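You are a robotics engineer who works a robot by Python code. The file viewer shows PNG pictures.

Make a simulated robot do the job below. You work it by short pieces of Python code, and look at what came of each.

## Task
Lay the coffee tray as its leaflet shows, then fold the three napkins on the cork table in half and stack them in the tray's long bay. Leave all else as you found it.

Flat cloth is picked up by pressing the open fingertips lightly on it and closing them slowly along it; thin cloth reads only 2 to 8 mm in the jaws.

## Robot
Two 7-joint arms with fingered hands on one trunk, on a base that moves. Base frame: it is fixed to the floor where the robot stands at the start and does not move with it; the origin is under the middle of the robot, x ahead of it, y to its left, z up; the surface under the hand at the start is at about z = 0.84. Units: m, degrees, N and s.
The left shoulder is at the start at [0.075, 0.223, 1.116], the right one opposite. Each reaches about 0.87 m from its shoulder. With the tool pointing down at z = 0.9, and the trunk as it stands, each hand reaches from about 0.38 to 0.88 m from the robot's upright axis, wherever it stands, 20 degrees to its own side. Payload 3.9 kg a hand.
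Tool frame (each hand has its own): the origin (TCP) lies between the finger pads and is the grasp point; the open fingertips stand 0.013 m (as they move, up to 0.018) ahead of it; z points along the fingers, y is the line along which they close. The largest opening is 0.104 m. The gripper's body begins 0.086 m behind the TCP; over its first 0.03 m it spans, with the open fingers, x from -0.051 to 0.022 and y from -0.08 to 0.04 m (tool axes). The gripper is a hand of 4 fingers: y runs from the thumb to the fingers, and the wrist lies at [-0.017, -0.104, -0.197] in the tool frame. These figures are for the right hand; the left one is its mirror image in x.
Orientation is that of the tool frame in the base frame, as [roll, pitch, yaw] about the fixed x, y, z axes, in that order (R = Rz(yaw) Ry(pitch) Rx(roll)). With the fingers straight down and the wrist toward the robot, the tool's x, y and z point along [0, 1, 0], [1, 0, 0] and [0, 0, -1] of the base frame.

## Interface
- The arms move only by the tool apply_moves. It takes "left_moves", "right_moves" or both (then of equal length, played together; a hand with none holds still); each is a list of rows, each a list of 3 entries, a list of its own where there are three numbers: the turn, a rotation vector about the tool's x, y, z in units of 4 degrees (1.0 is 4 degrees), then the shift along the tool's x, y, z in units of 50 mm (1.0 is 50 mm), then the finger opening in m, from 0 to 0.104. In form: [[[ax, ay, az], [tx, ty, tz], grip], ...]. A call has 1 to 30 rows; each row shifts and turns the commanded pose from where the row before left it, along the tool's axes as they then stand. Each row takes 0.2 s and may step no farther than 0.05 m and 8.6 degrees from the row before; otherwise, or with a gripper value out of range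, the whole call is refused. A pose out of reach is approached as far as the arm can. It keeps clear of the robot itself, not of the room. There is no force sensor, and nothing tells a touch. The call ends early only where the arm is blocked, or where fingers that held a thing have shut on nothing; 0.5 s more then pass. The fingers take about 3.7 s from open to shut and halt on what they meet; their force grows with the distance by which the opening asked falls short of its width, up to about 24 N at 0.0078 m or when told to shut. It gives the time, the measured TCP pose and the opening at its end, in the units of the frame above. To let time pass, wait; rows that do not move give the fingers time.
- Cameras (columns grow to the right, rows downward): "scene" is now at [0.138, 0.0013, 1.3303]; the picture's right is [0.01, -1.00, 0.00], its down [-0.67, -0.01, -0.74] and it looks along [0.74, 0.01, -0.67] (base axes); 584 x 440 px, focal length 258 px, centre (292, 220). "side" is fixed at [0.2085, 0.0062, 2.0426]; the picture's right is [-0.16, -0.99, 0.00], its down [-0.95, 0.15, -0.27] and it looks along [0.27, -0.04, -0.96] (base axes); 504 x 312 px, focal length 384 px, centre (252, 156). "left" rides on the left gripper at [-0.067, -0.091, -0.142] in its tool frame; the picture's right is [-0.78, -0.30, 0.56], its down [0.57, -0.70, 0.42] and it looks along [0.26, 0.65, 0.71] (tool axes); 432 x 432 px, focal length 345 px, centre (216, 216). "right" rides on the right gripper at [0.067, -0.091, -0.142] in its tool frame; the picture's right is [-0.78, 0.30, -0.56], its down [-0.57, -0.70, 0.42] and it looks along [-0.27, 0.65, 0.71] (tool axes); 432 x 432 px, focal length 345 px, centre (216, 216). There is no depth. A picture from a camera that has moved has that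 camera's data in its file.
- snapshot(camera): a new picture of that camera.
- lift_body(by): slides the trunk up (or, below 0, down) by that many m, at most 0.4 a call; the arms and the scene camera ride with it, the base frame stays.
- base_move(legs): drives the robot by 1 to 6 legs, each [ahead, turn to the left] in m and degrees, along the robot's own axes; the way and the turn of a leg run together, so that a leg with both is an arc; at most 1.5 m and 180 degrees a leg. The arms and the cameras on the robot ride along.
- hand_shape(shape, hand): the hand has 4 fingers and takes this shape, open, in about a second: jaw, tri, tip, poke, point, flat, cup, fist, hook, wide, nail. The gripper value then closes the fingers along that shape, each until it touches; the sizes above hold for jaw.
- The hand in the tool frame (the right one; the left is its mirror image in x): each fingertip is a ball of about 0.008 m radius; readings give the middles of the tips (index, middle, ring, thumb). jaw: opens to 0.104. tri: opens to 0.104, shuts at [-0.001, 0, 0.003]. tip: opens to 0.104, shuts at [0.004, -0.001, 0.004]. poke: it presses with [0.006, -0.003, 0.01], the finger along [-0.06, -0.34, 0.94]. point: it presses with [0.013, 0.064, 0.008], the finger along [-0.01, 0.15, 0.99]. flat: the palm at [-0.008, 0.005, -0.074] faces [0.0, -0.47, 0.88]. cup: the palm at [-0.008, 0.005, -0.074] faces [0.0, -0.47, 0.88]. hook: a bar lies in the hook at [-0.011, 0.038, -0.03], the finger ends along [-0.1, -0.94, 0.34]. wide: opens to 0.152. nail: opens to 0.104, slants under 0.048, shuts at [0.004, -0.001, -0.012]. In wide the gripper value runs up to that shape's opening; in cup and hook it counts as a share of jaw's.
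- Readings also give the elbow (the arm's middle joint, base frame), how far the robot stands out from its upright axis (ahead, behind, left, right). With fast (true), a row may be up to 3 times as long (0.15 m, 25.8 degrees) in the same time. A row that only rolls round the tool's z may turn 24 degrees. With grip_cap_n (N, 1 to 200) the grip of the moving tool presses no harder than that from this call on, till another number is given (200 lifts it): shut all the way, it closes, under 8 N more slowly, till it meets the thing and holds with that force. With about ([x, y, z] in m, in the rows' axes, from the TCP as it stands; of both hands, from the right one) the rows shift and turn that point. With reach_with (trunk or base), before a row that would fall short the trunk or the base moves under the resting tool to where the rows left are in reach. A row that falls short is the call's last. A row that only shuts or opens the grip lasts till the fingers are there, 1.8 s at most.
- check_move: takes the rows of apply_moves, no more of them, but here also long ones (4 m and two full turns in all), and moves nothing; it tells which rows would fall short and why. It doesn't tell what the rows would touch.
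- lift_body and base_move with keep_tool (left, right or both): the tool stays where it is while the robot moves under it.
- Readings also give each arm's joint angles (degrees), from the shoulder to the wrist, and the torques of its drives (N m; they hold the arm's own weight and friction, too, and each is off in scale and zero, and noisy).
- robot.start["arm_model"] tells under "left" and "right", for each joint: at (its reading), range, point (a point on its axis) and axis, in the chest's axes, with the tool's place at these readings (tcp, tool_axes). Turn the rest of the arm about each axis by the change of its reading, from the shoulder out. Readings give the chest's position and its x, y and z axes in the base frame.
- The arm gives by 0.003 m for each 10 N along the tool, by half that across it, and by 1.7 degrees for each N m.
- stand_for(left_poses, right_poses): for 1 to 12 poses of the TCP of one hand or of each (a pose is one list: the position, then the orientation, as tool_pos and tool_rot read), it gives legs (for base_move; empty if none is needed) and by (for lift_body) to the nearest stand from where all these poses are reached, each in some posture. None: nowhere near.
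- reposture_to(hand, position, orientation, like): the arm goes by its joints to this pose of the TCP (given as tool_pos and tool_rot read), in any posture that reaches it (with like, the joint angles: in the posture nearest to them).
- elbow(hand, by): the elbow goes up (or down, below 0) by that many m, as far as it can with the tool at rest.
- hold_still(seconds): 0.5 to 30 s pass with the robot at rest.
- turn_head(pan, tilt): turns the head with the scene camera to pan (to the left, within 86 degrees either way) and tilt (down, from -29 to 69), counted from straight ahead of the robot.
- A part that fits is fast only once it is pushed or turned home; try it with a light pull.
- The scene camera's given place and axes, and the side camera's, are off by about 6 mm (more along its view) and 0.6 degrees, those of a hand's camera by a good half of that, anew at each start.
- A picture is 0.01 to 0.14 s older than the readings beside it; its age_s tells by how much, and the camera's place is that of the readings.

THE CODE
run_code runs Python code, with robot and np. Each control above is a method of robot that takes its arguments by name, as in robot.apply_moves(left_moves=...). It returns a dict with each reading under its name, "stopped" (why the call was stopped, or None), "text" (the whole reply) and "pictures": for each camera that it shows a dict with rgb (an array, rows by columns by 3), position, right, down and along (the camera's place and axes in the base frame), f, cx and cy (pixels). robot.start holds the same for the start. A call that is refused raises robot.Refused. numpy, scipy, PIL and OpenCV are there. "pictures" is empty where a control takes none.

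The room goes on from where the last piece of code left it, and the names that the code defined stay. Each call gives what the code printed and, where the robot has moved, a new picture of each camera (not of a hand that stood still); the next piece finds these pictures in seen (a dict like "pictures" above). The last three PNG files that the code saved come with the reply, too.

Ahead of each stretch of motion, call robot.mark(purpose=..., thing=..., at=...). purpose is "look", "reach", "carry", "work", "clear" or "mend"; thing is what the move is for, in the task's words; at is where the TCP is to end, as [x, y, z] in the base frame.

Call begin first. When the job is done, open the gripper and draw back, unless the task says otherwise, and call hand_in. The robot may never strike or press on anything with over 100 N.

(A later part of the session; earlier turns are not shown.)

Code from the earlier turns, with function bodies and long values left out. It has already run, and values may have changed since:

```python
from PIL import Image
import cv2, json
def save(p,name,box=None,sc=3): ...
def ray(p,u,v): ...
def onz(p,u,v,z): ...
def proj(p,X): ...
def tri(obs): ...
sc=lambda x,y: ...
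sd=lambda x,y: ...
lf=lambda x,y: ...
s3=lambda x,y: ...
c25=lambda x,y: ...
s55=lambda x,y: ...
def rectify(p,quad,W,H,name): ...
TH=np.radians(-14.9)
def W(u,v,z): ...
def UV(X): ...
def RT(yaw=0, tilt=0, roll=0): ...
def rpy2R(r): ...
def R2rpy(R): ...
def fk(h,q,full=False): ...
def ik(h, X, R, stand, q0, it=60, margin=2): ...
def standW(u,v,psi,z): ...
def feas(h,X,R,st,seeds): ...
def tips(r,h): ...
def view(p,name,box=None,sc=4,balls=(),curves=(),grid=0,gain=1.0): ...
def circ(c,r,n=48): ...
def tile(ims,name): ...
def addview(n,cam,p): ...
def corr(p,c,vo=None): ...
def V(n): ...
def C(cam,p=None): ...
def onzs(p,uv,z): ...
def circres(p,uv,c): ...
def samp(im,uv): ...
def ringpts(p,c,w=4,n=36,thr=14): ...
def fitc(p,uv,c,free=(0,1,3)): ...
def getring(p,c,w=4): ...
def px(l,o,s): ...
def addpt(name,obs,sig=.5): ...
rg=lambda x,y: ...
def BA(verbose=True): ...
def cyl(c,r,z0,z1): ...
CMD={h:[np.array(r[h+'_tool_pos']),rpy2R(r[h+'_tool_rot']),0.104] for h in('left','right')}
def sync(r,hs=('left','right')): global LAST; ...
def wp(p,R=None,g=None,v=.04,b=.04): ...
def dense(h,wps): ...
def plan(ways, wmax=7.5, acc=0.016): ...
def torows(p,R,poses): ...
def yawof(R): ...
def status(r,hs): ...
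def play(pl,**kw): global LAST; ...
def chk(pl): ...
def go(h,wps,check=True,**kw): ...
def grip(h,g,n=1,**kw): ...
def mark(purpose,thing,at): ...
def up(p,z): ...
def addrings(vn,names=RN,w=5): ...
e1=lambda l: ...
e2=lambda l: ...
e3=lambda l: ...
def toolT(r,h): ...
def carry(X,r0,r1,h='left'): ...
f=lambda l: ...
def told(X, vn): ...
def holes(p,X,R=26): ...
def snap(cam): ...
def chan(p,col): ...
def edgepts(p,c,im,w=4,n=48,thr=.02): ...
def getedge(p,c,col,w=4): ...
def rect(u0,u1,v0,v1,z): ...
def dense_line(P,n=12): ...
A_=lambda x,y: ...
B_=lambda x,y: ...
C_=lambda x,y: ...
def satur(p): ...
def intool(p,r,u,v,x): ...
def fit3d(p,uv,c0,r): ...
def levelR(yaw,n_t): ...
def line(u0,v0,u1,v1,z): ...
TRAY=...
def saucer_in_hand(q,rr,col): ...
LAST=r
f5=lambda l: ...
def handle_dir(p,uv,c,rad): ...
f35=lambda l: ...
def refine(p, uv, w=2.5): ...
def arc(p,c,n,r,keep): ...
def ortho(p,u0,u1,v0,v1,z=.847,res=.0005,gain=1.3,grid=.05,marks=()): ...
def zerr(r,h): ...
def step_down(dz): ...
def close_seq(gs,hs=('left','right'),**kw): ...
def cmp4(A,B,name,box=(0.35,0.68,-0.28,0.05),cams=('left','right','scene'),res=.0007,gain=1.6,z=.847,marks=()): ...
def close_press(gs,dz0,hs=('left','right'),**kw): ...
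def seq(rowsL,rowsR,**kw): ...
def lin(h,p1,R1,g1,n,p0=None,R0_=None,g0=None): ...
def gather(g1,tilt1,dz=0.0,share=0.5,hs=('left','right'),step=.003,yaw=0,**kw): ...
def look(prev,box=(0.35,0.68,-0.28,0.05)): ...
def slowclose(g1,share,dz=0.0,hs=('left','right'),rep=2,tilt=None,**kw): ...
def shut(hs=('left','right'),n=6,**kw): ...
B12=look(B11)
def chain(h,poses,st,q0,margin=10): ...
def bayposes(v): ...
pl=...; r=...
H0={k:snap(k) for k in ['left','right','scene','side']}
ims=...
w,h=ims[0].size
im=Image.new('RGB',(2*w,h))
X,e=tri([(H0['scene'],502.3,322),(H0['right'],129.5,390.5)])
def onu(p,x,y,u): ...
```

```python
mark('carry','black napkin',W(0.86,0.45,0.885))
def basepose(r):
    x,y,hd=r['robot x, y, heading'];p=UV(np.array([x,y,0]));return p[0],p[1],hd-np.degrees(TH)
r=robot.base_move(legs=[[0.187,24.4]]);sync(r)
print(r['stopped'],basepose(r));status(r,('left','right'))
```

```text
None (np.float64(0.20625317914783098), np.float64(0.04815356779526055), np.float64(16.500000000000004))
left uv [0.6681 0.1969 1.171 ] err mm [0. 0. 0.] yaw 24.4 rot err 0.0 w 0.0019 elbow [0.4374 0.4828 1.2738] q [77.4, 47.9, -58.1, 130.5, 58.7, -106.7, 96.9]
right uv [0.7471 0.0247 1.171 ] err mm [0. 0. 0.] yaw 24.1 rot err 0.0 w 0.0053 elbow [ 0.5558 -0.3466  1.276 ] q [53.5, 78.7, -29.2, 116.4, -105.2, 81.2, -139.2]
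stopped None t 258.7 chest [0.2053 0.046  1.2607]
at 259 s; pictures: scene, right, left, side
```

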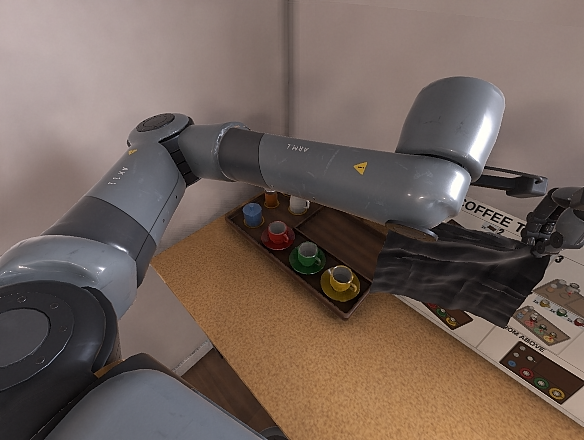

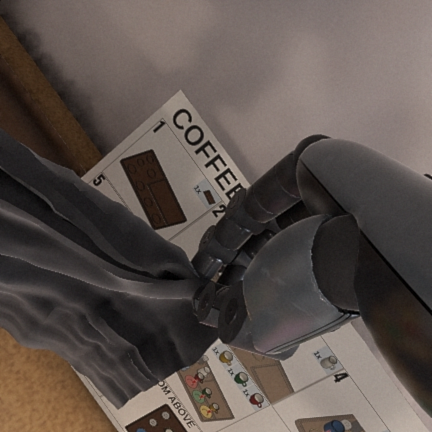

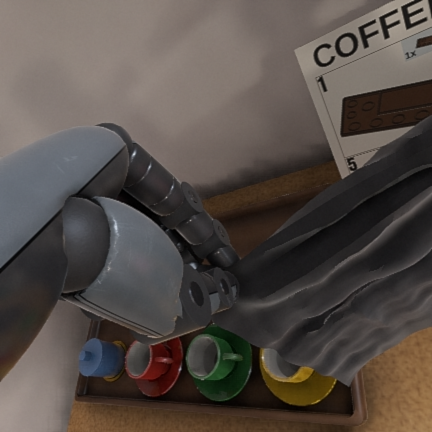

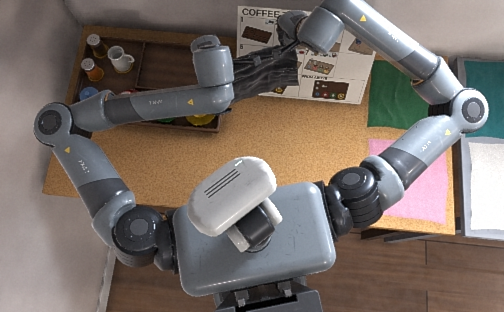

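```python
def pair(u,v,z,yaw=0,tilt=0,s=0.19,dz=0.0,du=0.0,g=0.0,vel=.04,b=.04):
    # left TCP height z, right z+dz; du: right hand ahead of the left
    a=np.radians(yaw);e=np.array([-np.sin(a),np.cos(a)]);f=np.array([np.cos(a),np.sin(a)])
    L=np.array([u,v])+e*s/2-f*du/2;R_=np.array([u,v])-e*s/2+f*du/2
    return wp(W(*L,z),RT(yaw,tilt),g,vel,b),wp(W(*R_,z+dz),RT(yaw,tilt),g,vel,b)
def plan2(ps): return plan({'left':[p[0] for p in ps],'right':[p[1] for p in ps]})
pl=plan2([pair(0.725,0.22,1.16,12,dz=-.005,vel=.03),pair(0.755,0.335,1.145,2,dz=-.012,vel=.03,b=.05),pair(0.90,0.357,1.085,0,dz=-.013,vel=.025)])
print(len(pl['left']),[round(np.linalg.norm(a[0]-b[0]),4) for a,b in zip(pl['left'],pl['right'])])
if chk(pl): r=play(pl)
```

```text
17 [np.float64(0.189), np.float64(0.1886), np.float64(0.1887), np.float64(0.1891), np.float64(0.1895), np.float64(0.1895), np.float64(0.1895), np.float64(0.1897), np.float64(0.19), np.float64(0.1902), np.float64(0.1904), np.float64(0.1904), np.float64(0.1904), np.float64(0.1904), np.float64(0.1904), np.float64(0.1904), np.float64(0.1904)]
left uv [0.9001 0.4509 1.0845] err mm [ 0.1 -1.1 -0.5] yaw -0.0 rot err 0.3 w 0.0019 elbow [0.4456 0.4721 1.2481] q [73.6, 43.8, -58.9, 63.4, 70.0, -59.3, 18.1]
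right uv [0.9006 0.2627 1.0718] err mm [ 0.6  0.7 -0.2] yaw -0.0 rot err 0.0 w 0.0053 elbow [ 0.6329 -0.0574  1.255 ] q [82.0, 21.4, -54.5, 49.7, -137.6, 78.9, -121.8]
stopped None t 265.1 chest [0.2055 0.0461 1.2611]
at 265 s; pictures: scene, right, left, side
```

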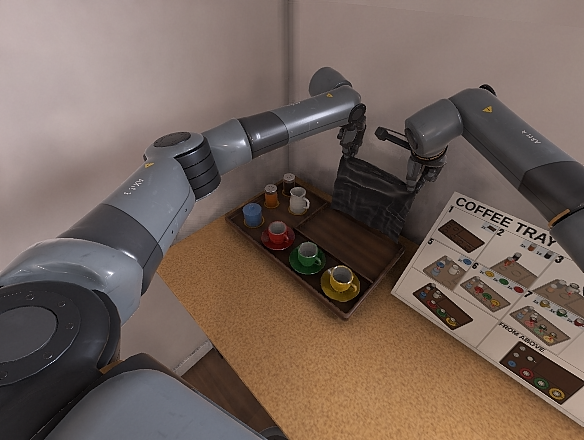

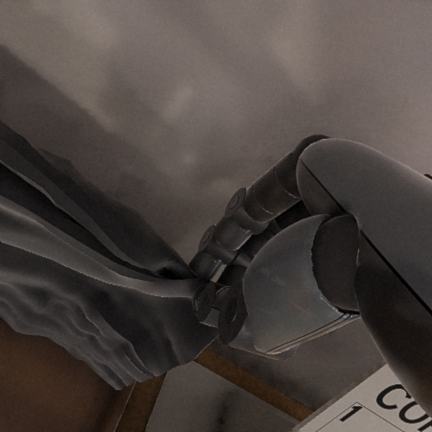

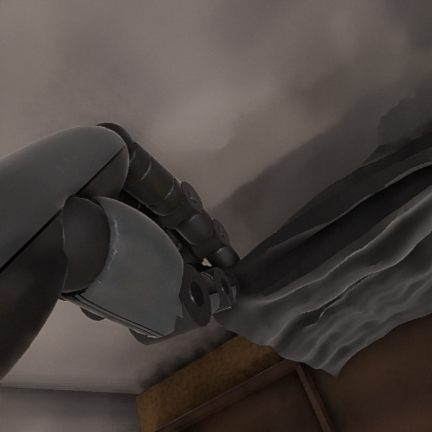

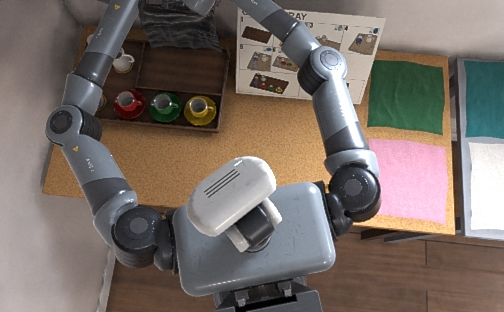

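```python
H1={k:snap(k) for k in ['left','right','scene','side']}
print(type(TRAY),len(TRAY))
def four(B,name='t.png',gain=2.2):
    ims=[view(B['scene'],None,(290,130,450,290),4,curves=TRAY,grid=10,gain=gain),view(B['side'],None,(110,0,250,140),640/140,curves=TRAY,grid=10,gain=gain),
         view(B['left'],None,(192,192,432,432),640/240,curves=TRAY,grid=20,gain=gain),view(B['right'],None,(0,192,240,432),640/240,curves=TRAY,grid=20,gain=gain)]
    im=Image.new('RGB',(1280,1280))
    for i,x in enumerate(ims): im.paste(x,((i%2)*640,(i//2)*640))
    im.save(name)
four(H1)
```

```text
<class 'list'> 7
at 266 s; pictures: t.png
```

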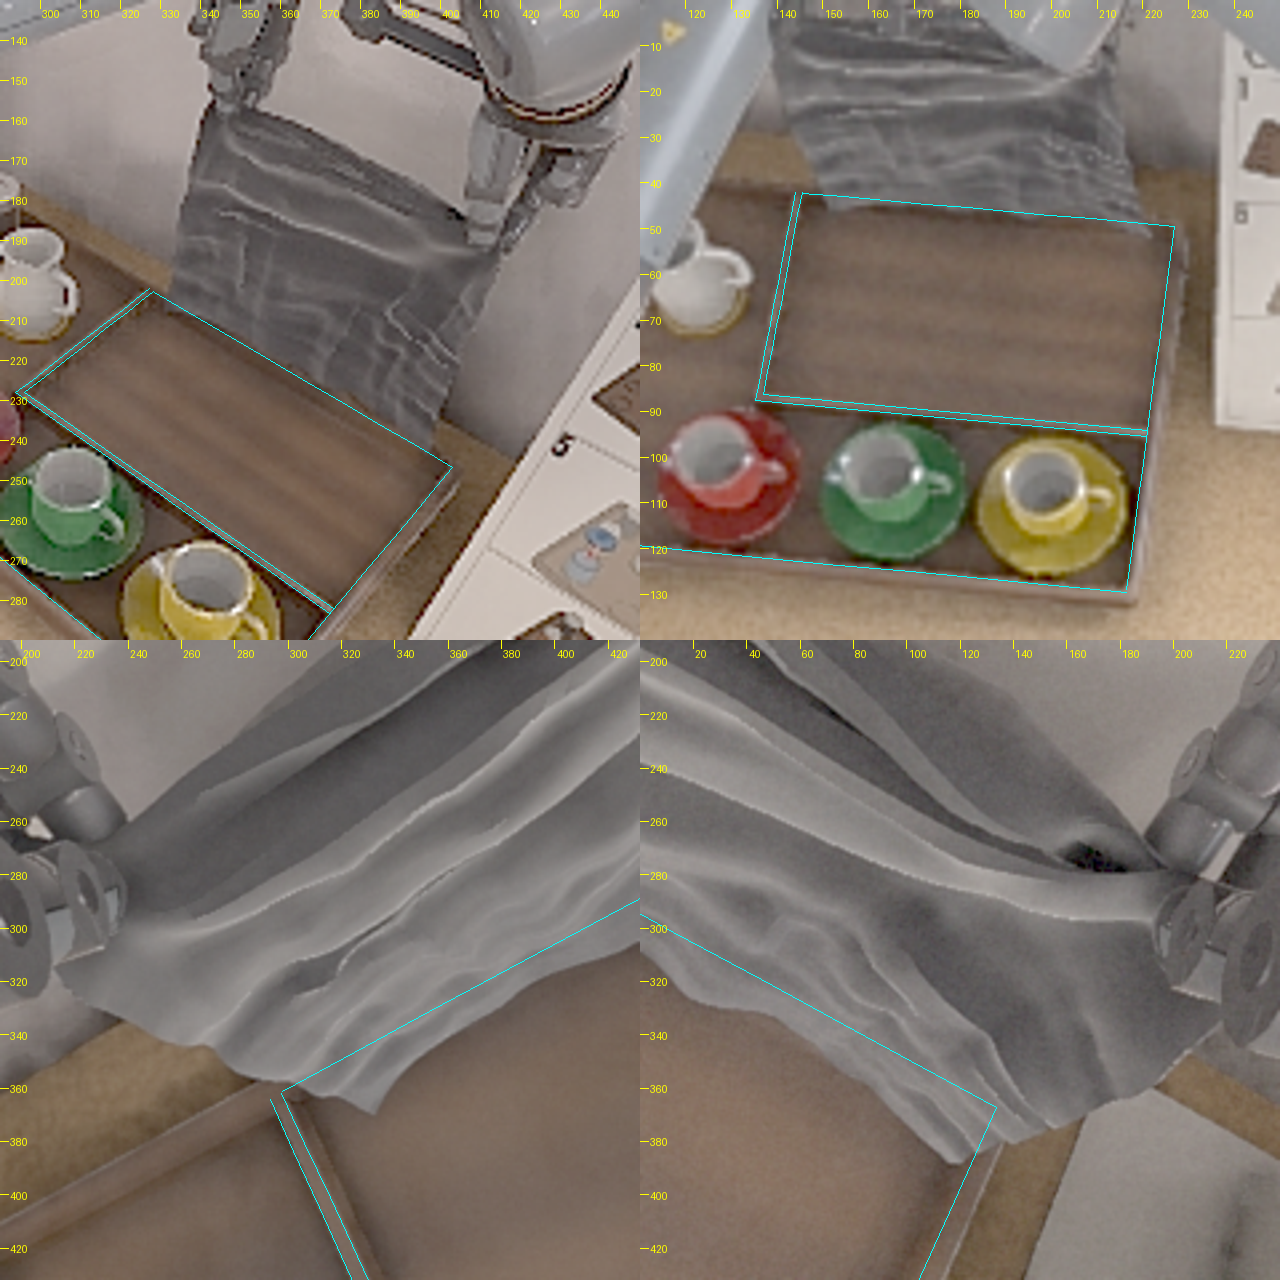

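```python
X,e=tri([(H1['scene'],332,205),(H1['left'],332.5,370),(H1['side'],151,46.5)]);print('BL',UV(X),e)
X,e=tri([(H1['scene'],397.5,242),(H1['right'],119,389),(H1['side'],222,52)]);print('BR',UV(X),e)
for x,y in [(380,336),(400,319),(432,307)]: print(np.round(UV(onz(H1['left'],x,y,0.888)),4))
for x,y in [(18,327),(50,334),(85,358)]: print(np.round(UV(onz(H1['right'],x,y,0.888)),4))
```

```text
BL [0.8745 0.4674 0.8962] [[-0.1, 0.4], [-1.0, 2.8], [0.5, -0.7]]
BR [0.8735 0.2294 0.9001] [[0.1, 0.8], [1.2, 0.6], [-0.7, -0.6]]
[0.884  0.4162 0.888 ]
[0.8885 0.3944 0.888 ]
[0.8851 0.3679 0.888 ]
[0.8824 0.3262 0.888 ]
[0.8888 0.3019 0.888 ]
[0.885  0.2662 0.888 ]
at 266 s; pictures: none, as the robot has not moved
```

```python
mark('work','black napkin',W(0.80,0.457,0.945))
pl=plan2([pair(0.909,0.362,1.052,0,dz=-.016,vel=.012,b=.012),pair(0.872,0.362,1.033,0,dz=-.016,vel=.015,b=.02),pair(0.80,0.362,0.955,0,dz=-.016,vel=.018)])
print(len(pl['left']))
if chk(pl): r=play(pl)
H2={k:snap(k) for k in ['left','right','scene','side']}
four(H2)
```

```text
13
left uv [0.7997 0.4568 0.9556] err mm [-0.3 -0.2  0.6] yaw 0.2 rot err 0.3 w 0.0019 elbow [0.3506 0.5333 1.1919] q [52.1, 58.6, -60.5, 91.1, 55.9, -48.5, 33.1]
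right uv [0.8004 0.2677 0.9393] err mm [0.4 0.7 0.3] yaw -0.0 rot err 0.1 w 0.0053 elbow [ 0.627  -0.0815  1.1921] q [70.5, 22.5, -65.8, 69.6, -143.5, 79.5, -101.3]
stopped None t 269.4 chest [0.2054 0.0464 1.2603]
at 269 s; pictures: scene, right, left, side, t.png
```

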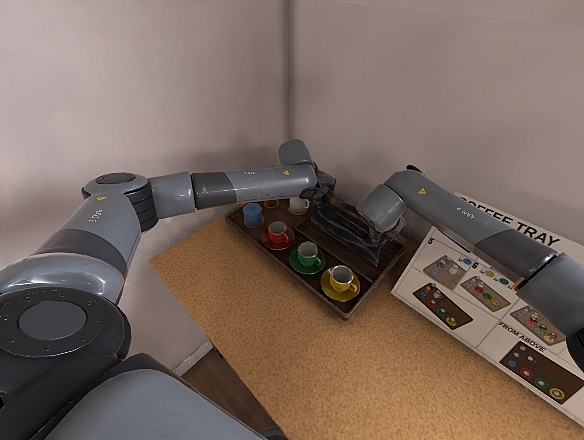

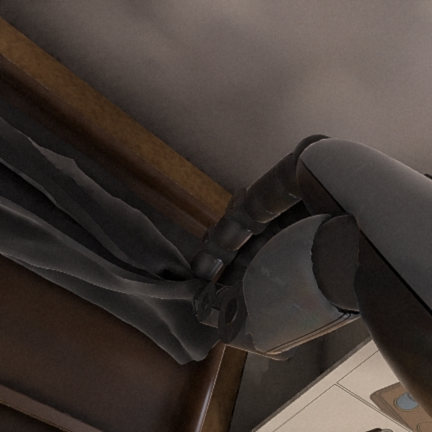

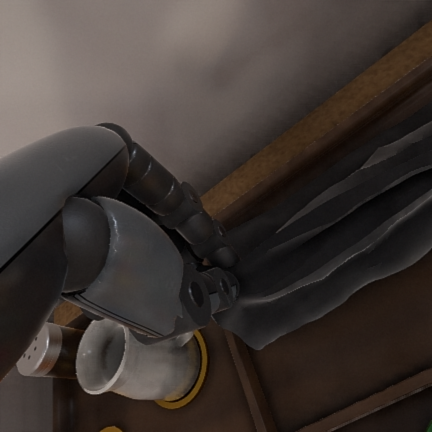

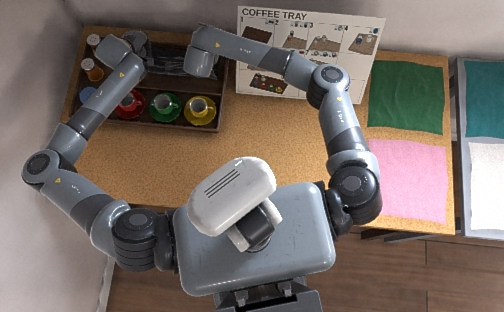

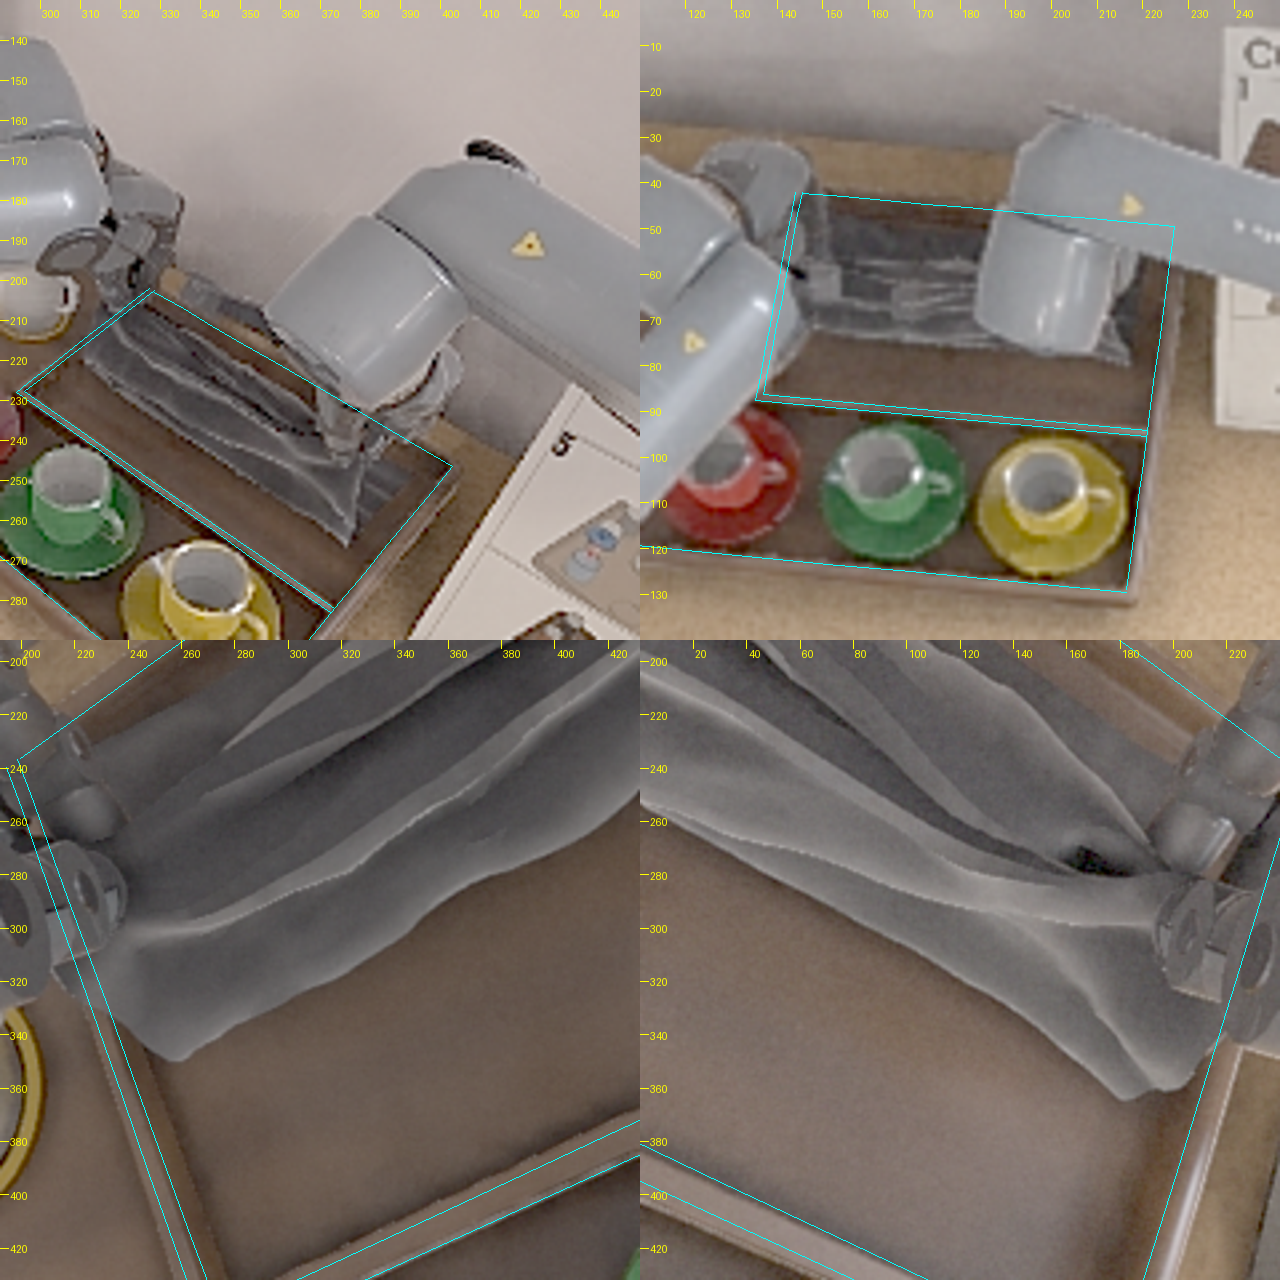

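```python
BAYC=[(0.733,0.217),(0.733,0.499),(0.901,0.217),(0.901,0.499)]
def bayview(B,name='o.png',z=.859,gain=2.6,cams=('left','right','scene','side')):
    ims=[ortho(B[k],0.69,0.94,0.18,0.54,z=z,res=.00055,gain=gain,grid=.02,marks=BAYC) for k in cams]
    w,h=ims[0].size;n=len(ims);im=Image.new('RGB',(2*w,((n+1)//2)*h))
    for i,x in enumerate(ims): im.paste(x,((i%2)*w,(i//2)*h))
    im.save(name)
bayview(H2)
```

```text
at 269 s; pictures: o.png
```

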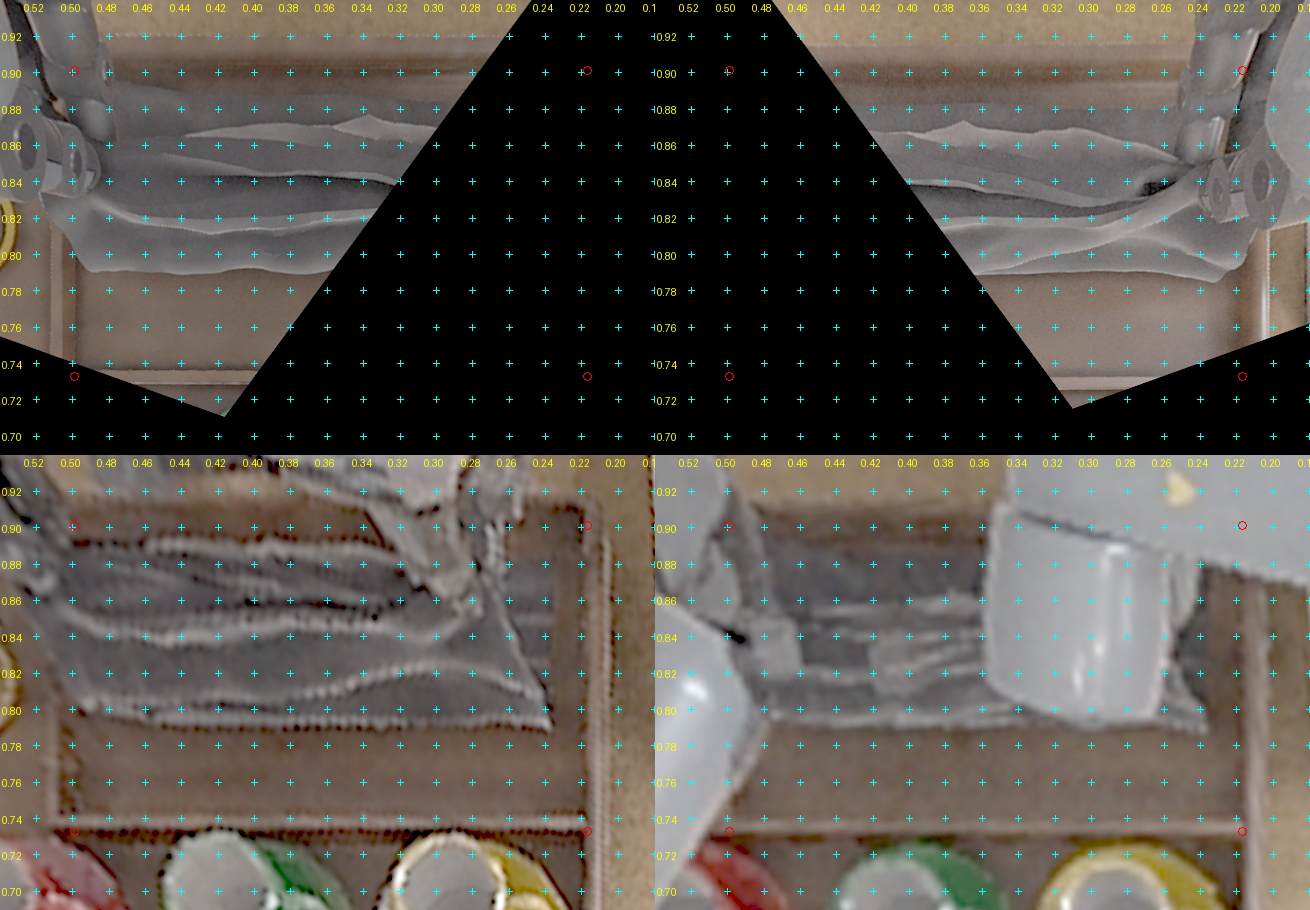

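```python
pl=plan({'left':[wp(W(0.783,0.457,0.927),RT(0),0.0,v=.012,b=.012),wp(W(0.828,0.457,0.890),RT(0),0.0,v=.012)],
         'right':[wp(W(0.783,0.267,0.913),RT(0),0.0,v=.012,b=.012),wp(W(0.816,0.267,0.889),RT(0),0.0,v=.012)]})
print(len(pl['left']))
if chk(pl): r=play(pl)
H3={k:snap(k) for k in ['left','right','scene','side']}
bayview(H3,z=.862)
```

```text
8
left uv [0.8273 0.4561 0.8903] err mm [-0.7 -0.9  0.3] yaw 0.2 rot err 0.3 w 0.0019 elbow [0.3806 0.5028 1.1609] q [51.7, 48.4, -63.4, 76.5, 53.8, -42.3, 29.6]
right uv [0.8155 0.2673 0.8891] err mm [-0.5  0.3  0.1] yaw -0.0 rot err 0.1 w 0.0053 elbow [ 0.6203 -0.0676  1.1818] q [70.1, 19.3, -71.0, 60.8, -142.9, 71.4, -100.4]
stopped None t 271.5 chest [0.2052 0.0462 1.2603]
at 272 s; pictures: scene, right, left, side, o.png
```

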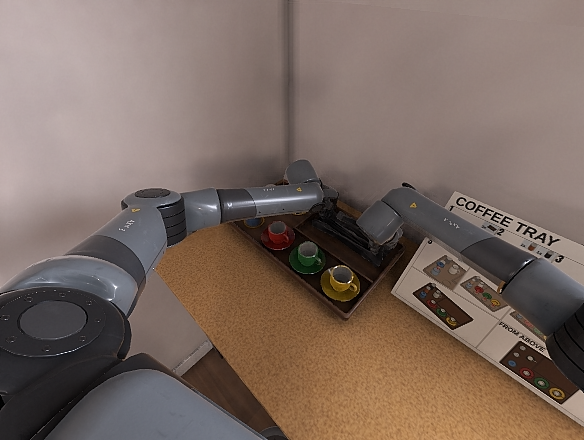

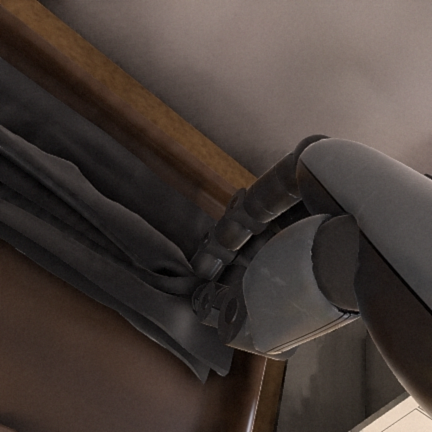

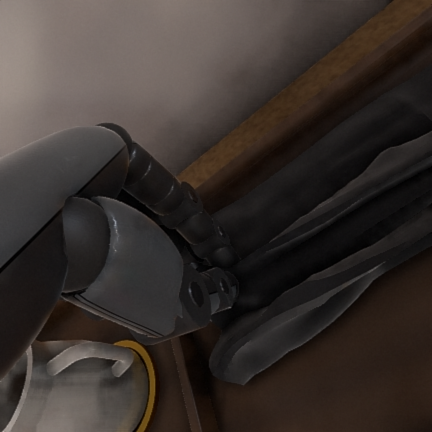

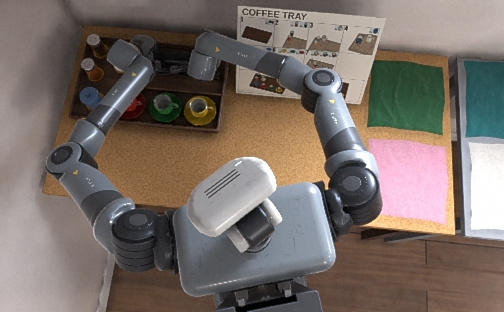

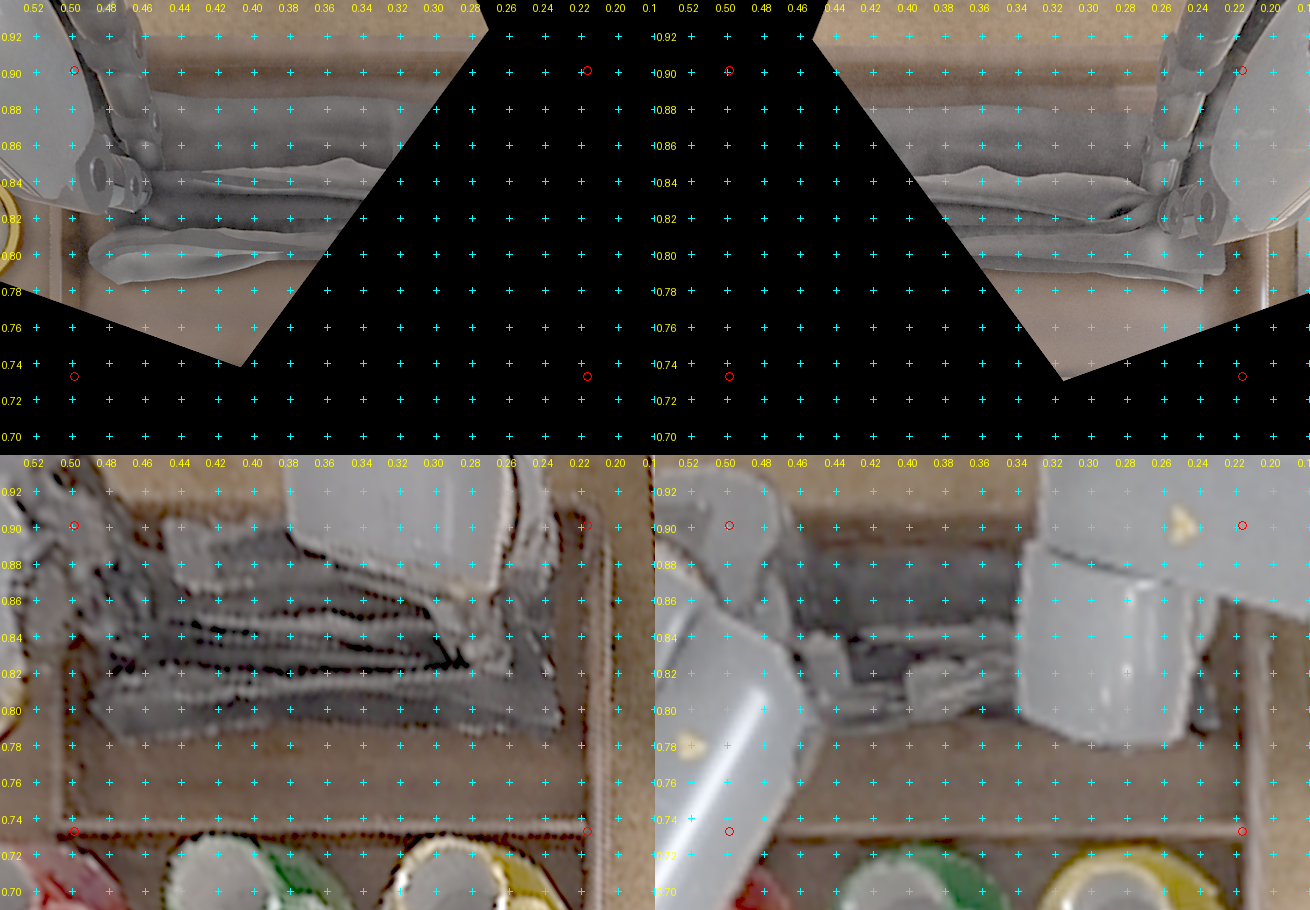

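```python
mark('clear','black napkin',W(0.84,0.457,0.90))
pl={h:lin(h,CMD[h][0]+W(0.012,0,0.006),RT(0),0.05,8,g0=0.02) for h in ('left','right')}
try: r=play(pl)
except RuntimeError as e: print(e)
H4={k:snap(k) for k in ['left','right','scene','side']}
bayview(H4,z=.862)
```

```text
left uv [0.839 0.457 0.897] err mm [-1.  0.  1.] yaw 0.2 rot err 0.2 w 0.0477 elbow [0.3904 0.4962 1.1628] q [53.5, 46.7, -63.3, 73.4, 55.6, -42.7, 27.6]
right uv [0.8285 0.2672 0.8952] err mm [0.5 0.2 0.2] yaw -0.0 rot err 0.1 w 0.047 elbow [ 0.6214 -0.0644  1.1861] q [70.9, 18.9, -70.4, 58.2, -142.1, 70.4, -102.5]
stopped None t 273.7 chest [0.2051 0.0461 1.2603]
at 274 s; pictures: scene, right, left, side, o.png
```

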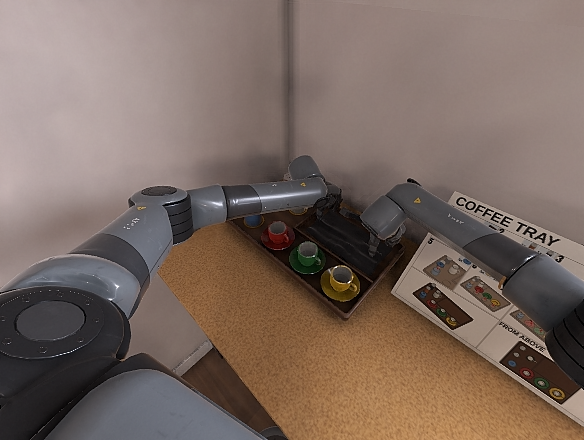

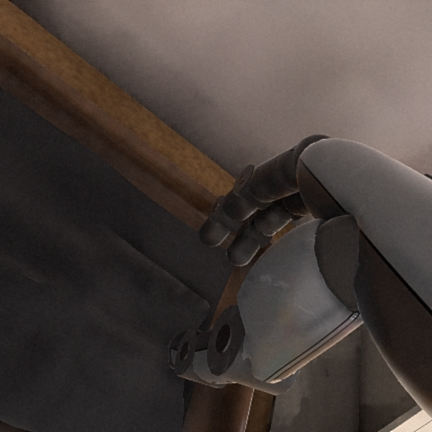

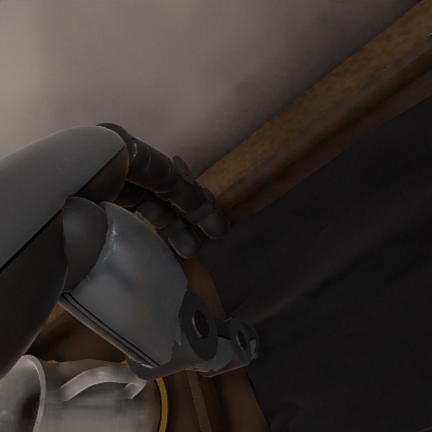

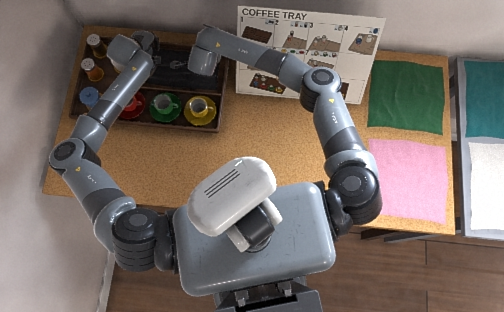

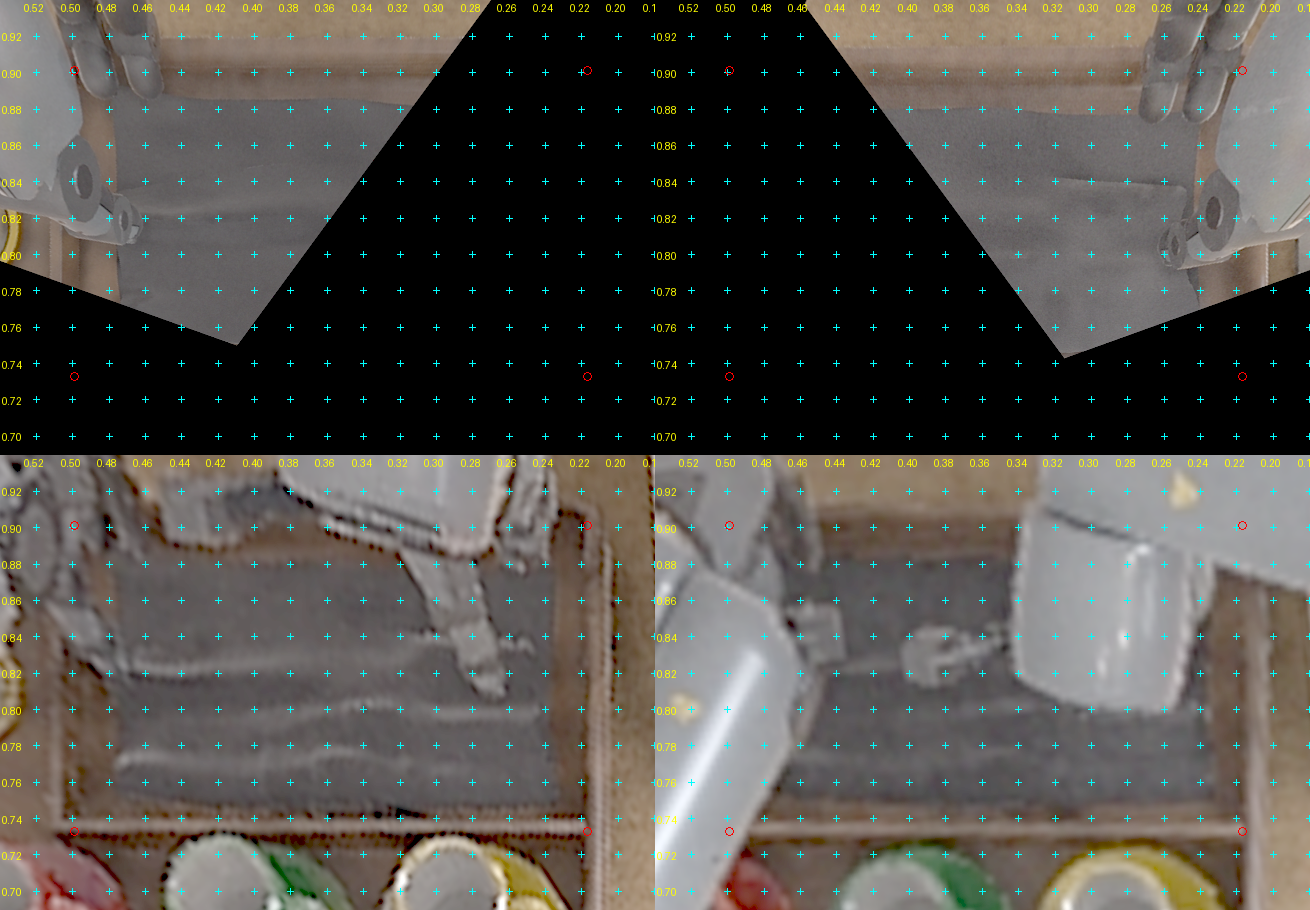

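```python
def stretch(im,lo,hi,blur=0.8):
    a=cv2.GaussianBlur(im.raw.astype(np.float32).mean(2),(0,0),blur)
    g=(255*np.clip((a-lo)/(hi-lo),0,1)).astype(np.uint8)
    base=np.array(im);out=np.stack([g]*3,-1)
    ref=(255*(im.raw/255.)**(1/1.0)).astype(np.uint8)
    m=np.abs(base.astype(int)-ref).sum(2)>30
    out[m]=base[m];return Image.fromarray(out)
def bayview2(B,name='o.png',z=.862,cams=('left','right','scene','side'),pt=(0.80,0.36),rel=(0.6,1.7)):
    ims=[]
    for k in cams:
        im=ortho(B[k],0.69,0.94,0.18,0.54,z=z,res=.00055,gain=1.0,grid=.02,marks=BAYC)
        reg=im.raw[int((0.94-0.87)/.00055):int((0.94-0.78)/.00055),int((0.54-0.45)/.00055):int((0.54-0.27)/.00055)].mean(2)
        m=np.median(reg[reg>3]);ims.append(stretch(im,m*rel[0],m*rel[1],1.2))
    w,h=ims[0].size;n=len(ims);im=Image.new('RGB',(2*w,((n+1)//2)*h))
    for i,x in enumerate(ims): im.paste(x,((i%2)*w,(i//2)*h))
    im.save(name)
def snapavg(cam,n=6):
    ps=[snap(cam) for i in range(n)];p=dict(ps[-1]);p['rgb']=np.mean([q['rgb'].astype(np.float32) for q in ps],0).round().astype(np.uint8);return p
H4={k:snapavg(k,4) for k in ['left','right','scene','side']}
bayview2(H4)
```

```text
at 274 s; pictures: o.png
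```

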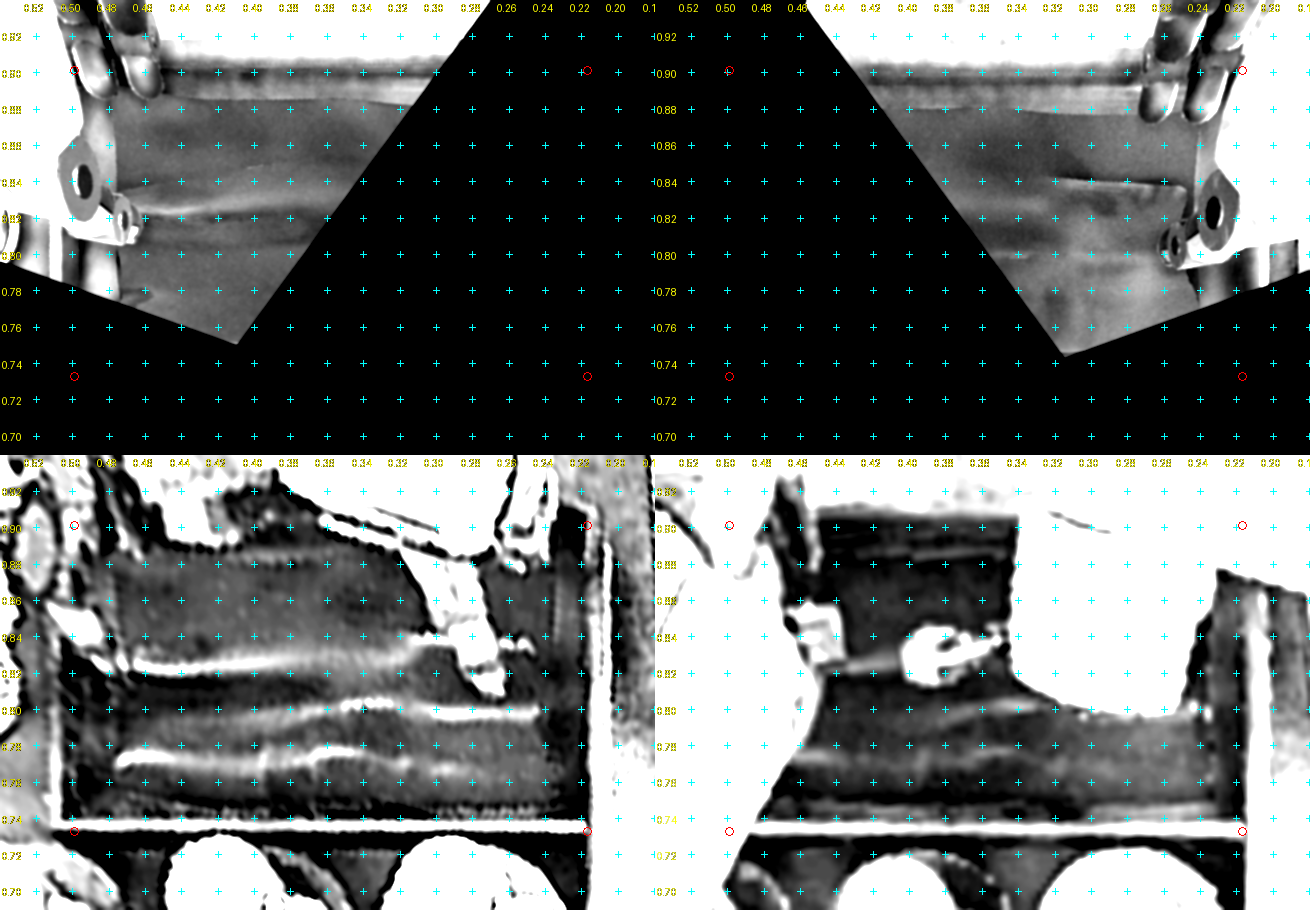

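```python
sync(LAST)
mark('mend','black napkin',W(0.85,0.455,0.871))
pl=plan({'left':[wp(W(0.806,0.455,0.888),RT(0),0.03,v=.012,b=.008),wp(W(0.804,0.455,0.876),RT(0),0.03,v=.008)],
         'right':[wp(W(0.806,0.268,0.888),RT(0),0.03,v=.012,b=.008),wp(W(0.804,0.268,0.876),RT(0),0.03,v=.008)]})
r=play(pl)
def touch(hs=('left','right'),step=.0015,thr=0.8,nmax=8,base=None):
    base=base or {h:zerr(LAST,h) for h in hs};done={h:False for h in hs}
    for i in range(nmax):
        dz={h:(0 if done[h] else step) for h in hs}
        r=robot.apply_moves(**{h+'_moves':torows(CMD[h][0],CMD[h][1],[(CMD[h][0]-[0,0,dz[h]],CMD[h][1],CMD[h][2])]) for h in hs})
        globals()['LAST']=r
        for h in hs:
            CMD[h][0]=CMD[h][0]-[0,0,dz[h]]
            if zerr(r,h)-base[h]>thr: done[h]=True
        print({h:(round(r[h+'_tool_pos'][2],4),round(zerr(r,h)-base[h],1),r[h+'_joint torques'][:4]) for h in hs},r['stopped'])
        if all(done.values()) or r['stopped']: break
    return base
print(LAST['left_joint torques'],LAST['right_joint torques'])
zb=touch(nmax=7)
```

```text
left uv [0.8044 0.4547 0.8759] err mm [ 0.4 -0.3 -0.1] yaw -0.2 rot err 0.3 w 0.0302 elbow [0.36   0.5139 1.157 ] q [48.2, 51.5, -63.9, 81.6, 50.7, -40.2, 32.7]
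right uv [0.8031 0.2679 0.8756] err mm [-0.9 -0.1 -0.4] yaw -0.0 rot err 0.1 w 0.0311 elbow [ 0.6182 -0.0674  1.1769] q [69.3, 18.7, -72.5, 61.8, -143.8, 71.4, -98.1]
stopped None t 275.1 chest [0.2053 0.0466 1.2609]
[16.62, 5.81, 10.0, 1.2, -0.95, 0.45, -0.04] [15.13, 6.05, 6.12, 2.7, 0.14, -0.12, -0.05]
{'left': (0.8747, np.float64(0.3), [15.59, 5.65, 9.8, 1.49]), 'right': (0.8748, np.float64(0.7), [14.97, 4.84, 5.88, 2.48])} None
{'left': (0.873, np.float64(0.1), [15.59, 5.59, 9.51, 1.61]), 'right': (0.8731, np.float64(0.5), [14.73, 5.08, 6.23, 2.51])} None
{'left': (0.8718, np.float64(0.4), [15.53, 5.65, 9.58, 1.35]), 'right': (0.872, np.float64(0.9), [14.92, 5.11, 6.28, 2.61])} None
{'left': (0.8713, np.float64(1.4), [14.45, 5.67, 9.16, 1.19]), 'right': (0.872, np.float64(0.9), [14.92, 5.43, 6.06, 2.37])} None
at 277 s; pictures: scene, right, left, side
```

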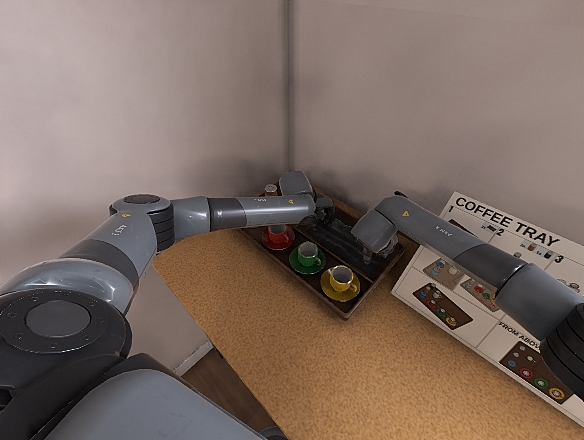

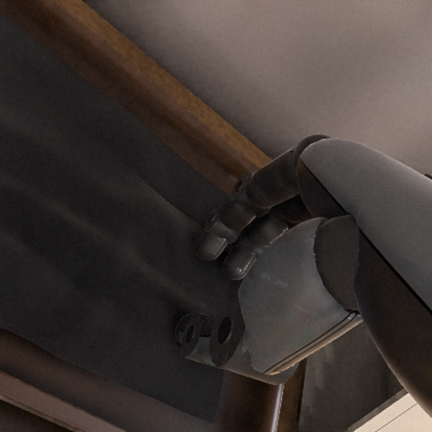

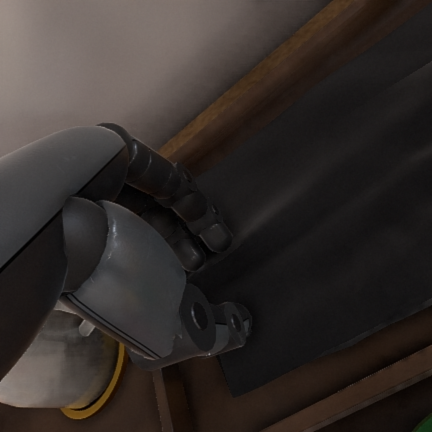

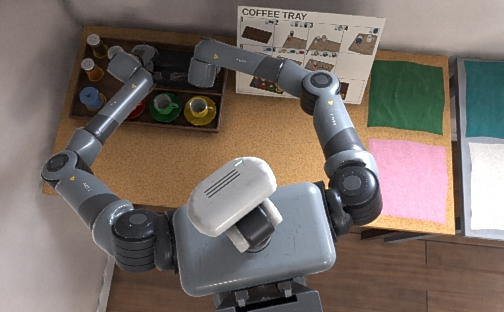

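```python
H5={k:snapavg(k,3) for k in ['left','right','scene','side']}
zb2=touch(hs=('right',),nmax=2,base={'right':zb['right']+0.6})
pl={h:lin(h,CMD[h][0]+W(0.02,0,0),CMD[h][1],CMD[h][2],7) for h in ('left','right')}
r=play(pl)
for h in pl: print(h,LAST[h+'_fingertips'],LAST[h+'_joint torques'])
H6={k:snapavg(k,3) for k in ['left','right','scene','side']}
bayview2(H5,'o1.png');bayview2(H6,'o2.png')
```

```text
{'right': (0.8703, np.float64(0.1), [14.87, 4.78, 5.98, 2.15])} None
{'right': (0.8695, np.float64(0.8), [14.25, 4.13, 5.54, 2.0])} None
left uv [0.8238 0.4545 0.8713] err mm [-0.2 -0.5  1.3] yaw -0.3 rot err 0.5 w 0.0315 elbow [0.3793 0.4992 1.1542] q [50.5, 47.4, -64.5, 74.9, 53.0, -39.3, 29.5]
right uv [0.8237 0.2679 0.87  ] err mm [-0.3 -0.1  1.5] yaw 0.0 rot err 0.1 w 0.0311 elbow [ 0.6156 -0.0579  1.1772] q [69.6, 16.9, -72.1, 55.4, -143.3, 67.9, -101.2]
stopped None t 280.3 chest [0.2046 0.0459 1.2608]
left [[-0.009, 0.0228, 0.0037], [0.0113, 0.0235, 0.0033], [0.0297, -0.0067, -0.0536], [-0.0003, -0.0248, 0.0026]] [15.86, 5.24, 8.93, 0.97, -0.83, 0.33, -0.09]
right [[0.0096, 0.0227, 0.0045], [-0.0108, 0.0239, 0.0038], [-0.0301, -0.0061, -0.054], [0.0004, -0.0239, 0.0023]] [14.76, 5.87, 5.19, 2.18, 0.16, -0.12, -0.05]
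at 280 s; pictures: scene, right, left, side, o1.png, o2.png
```

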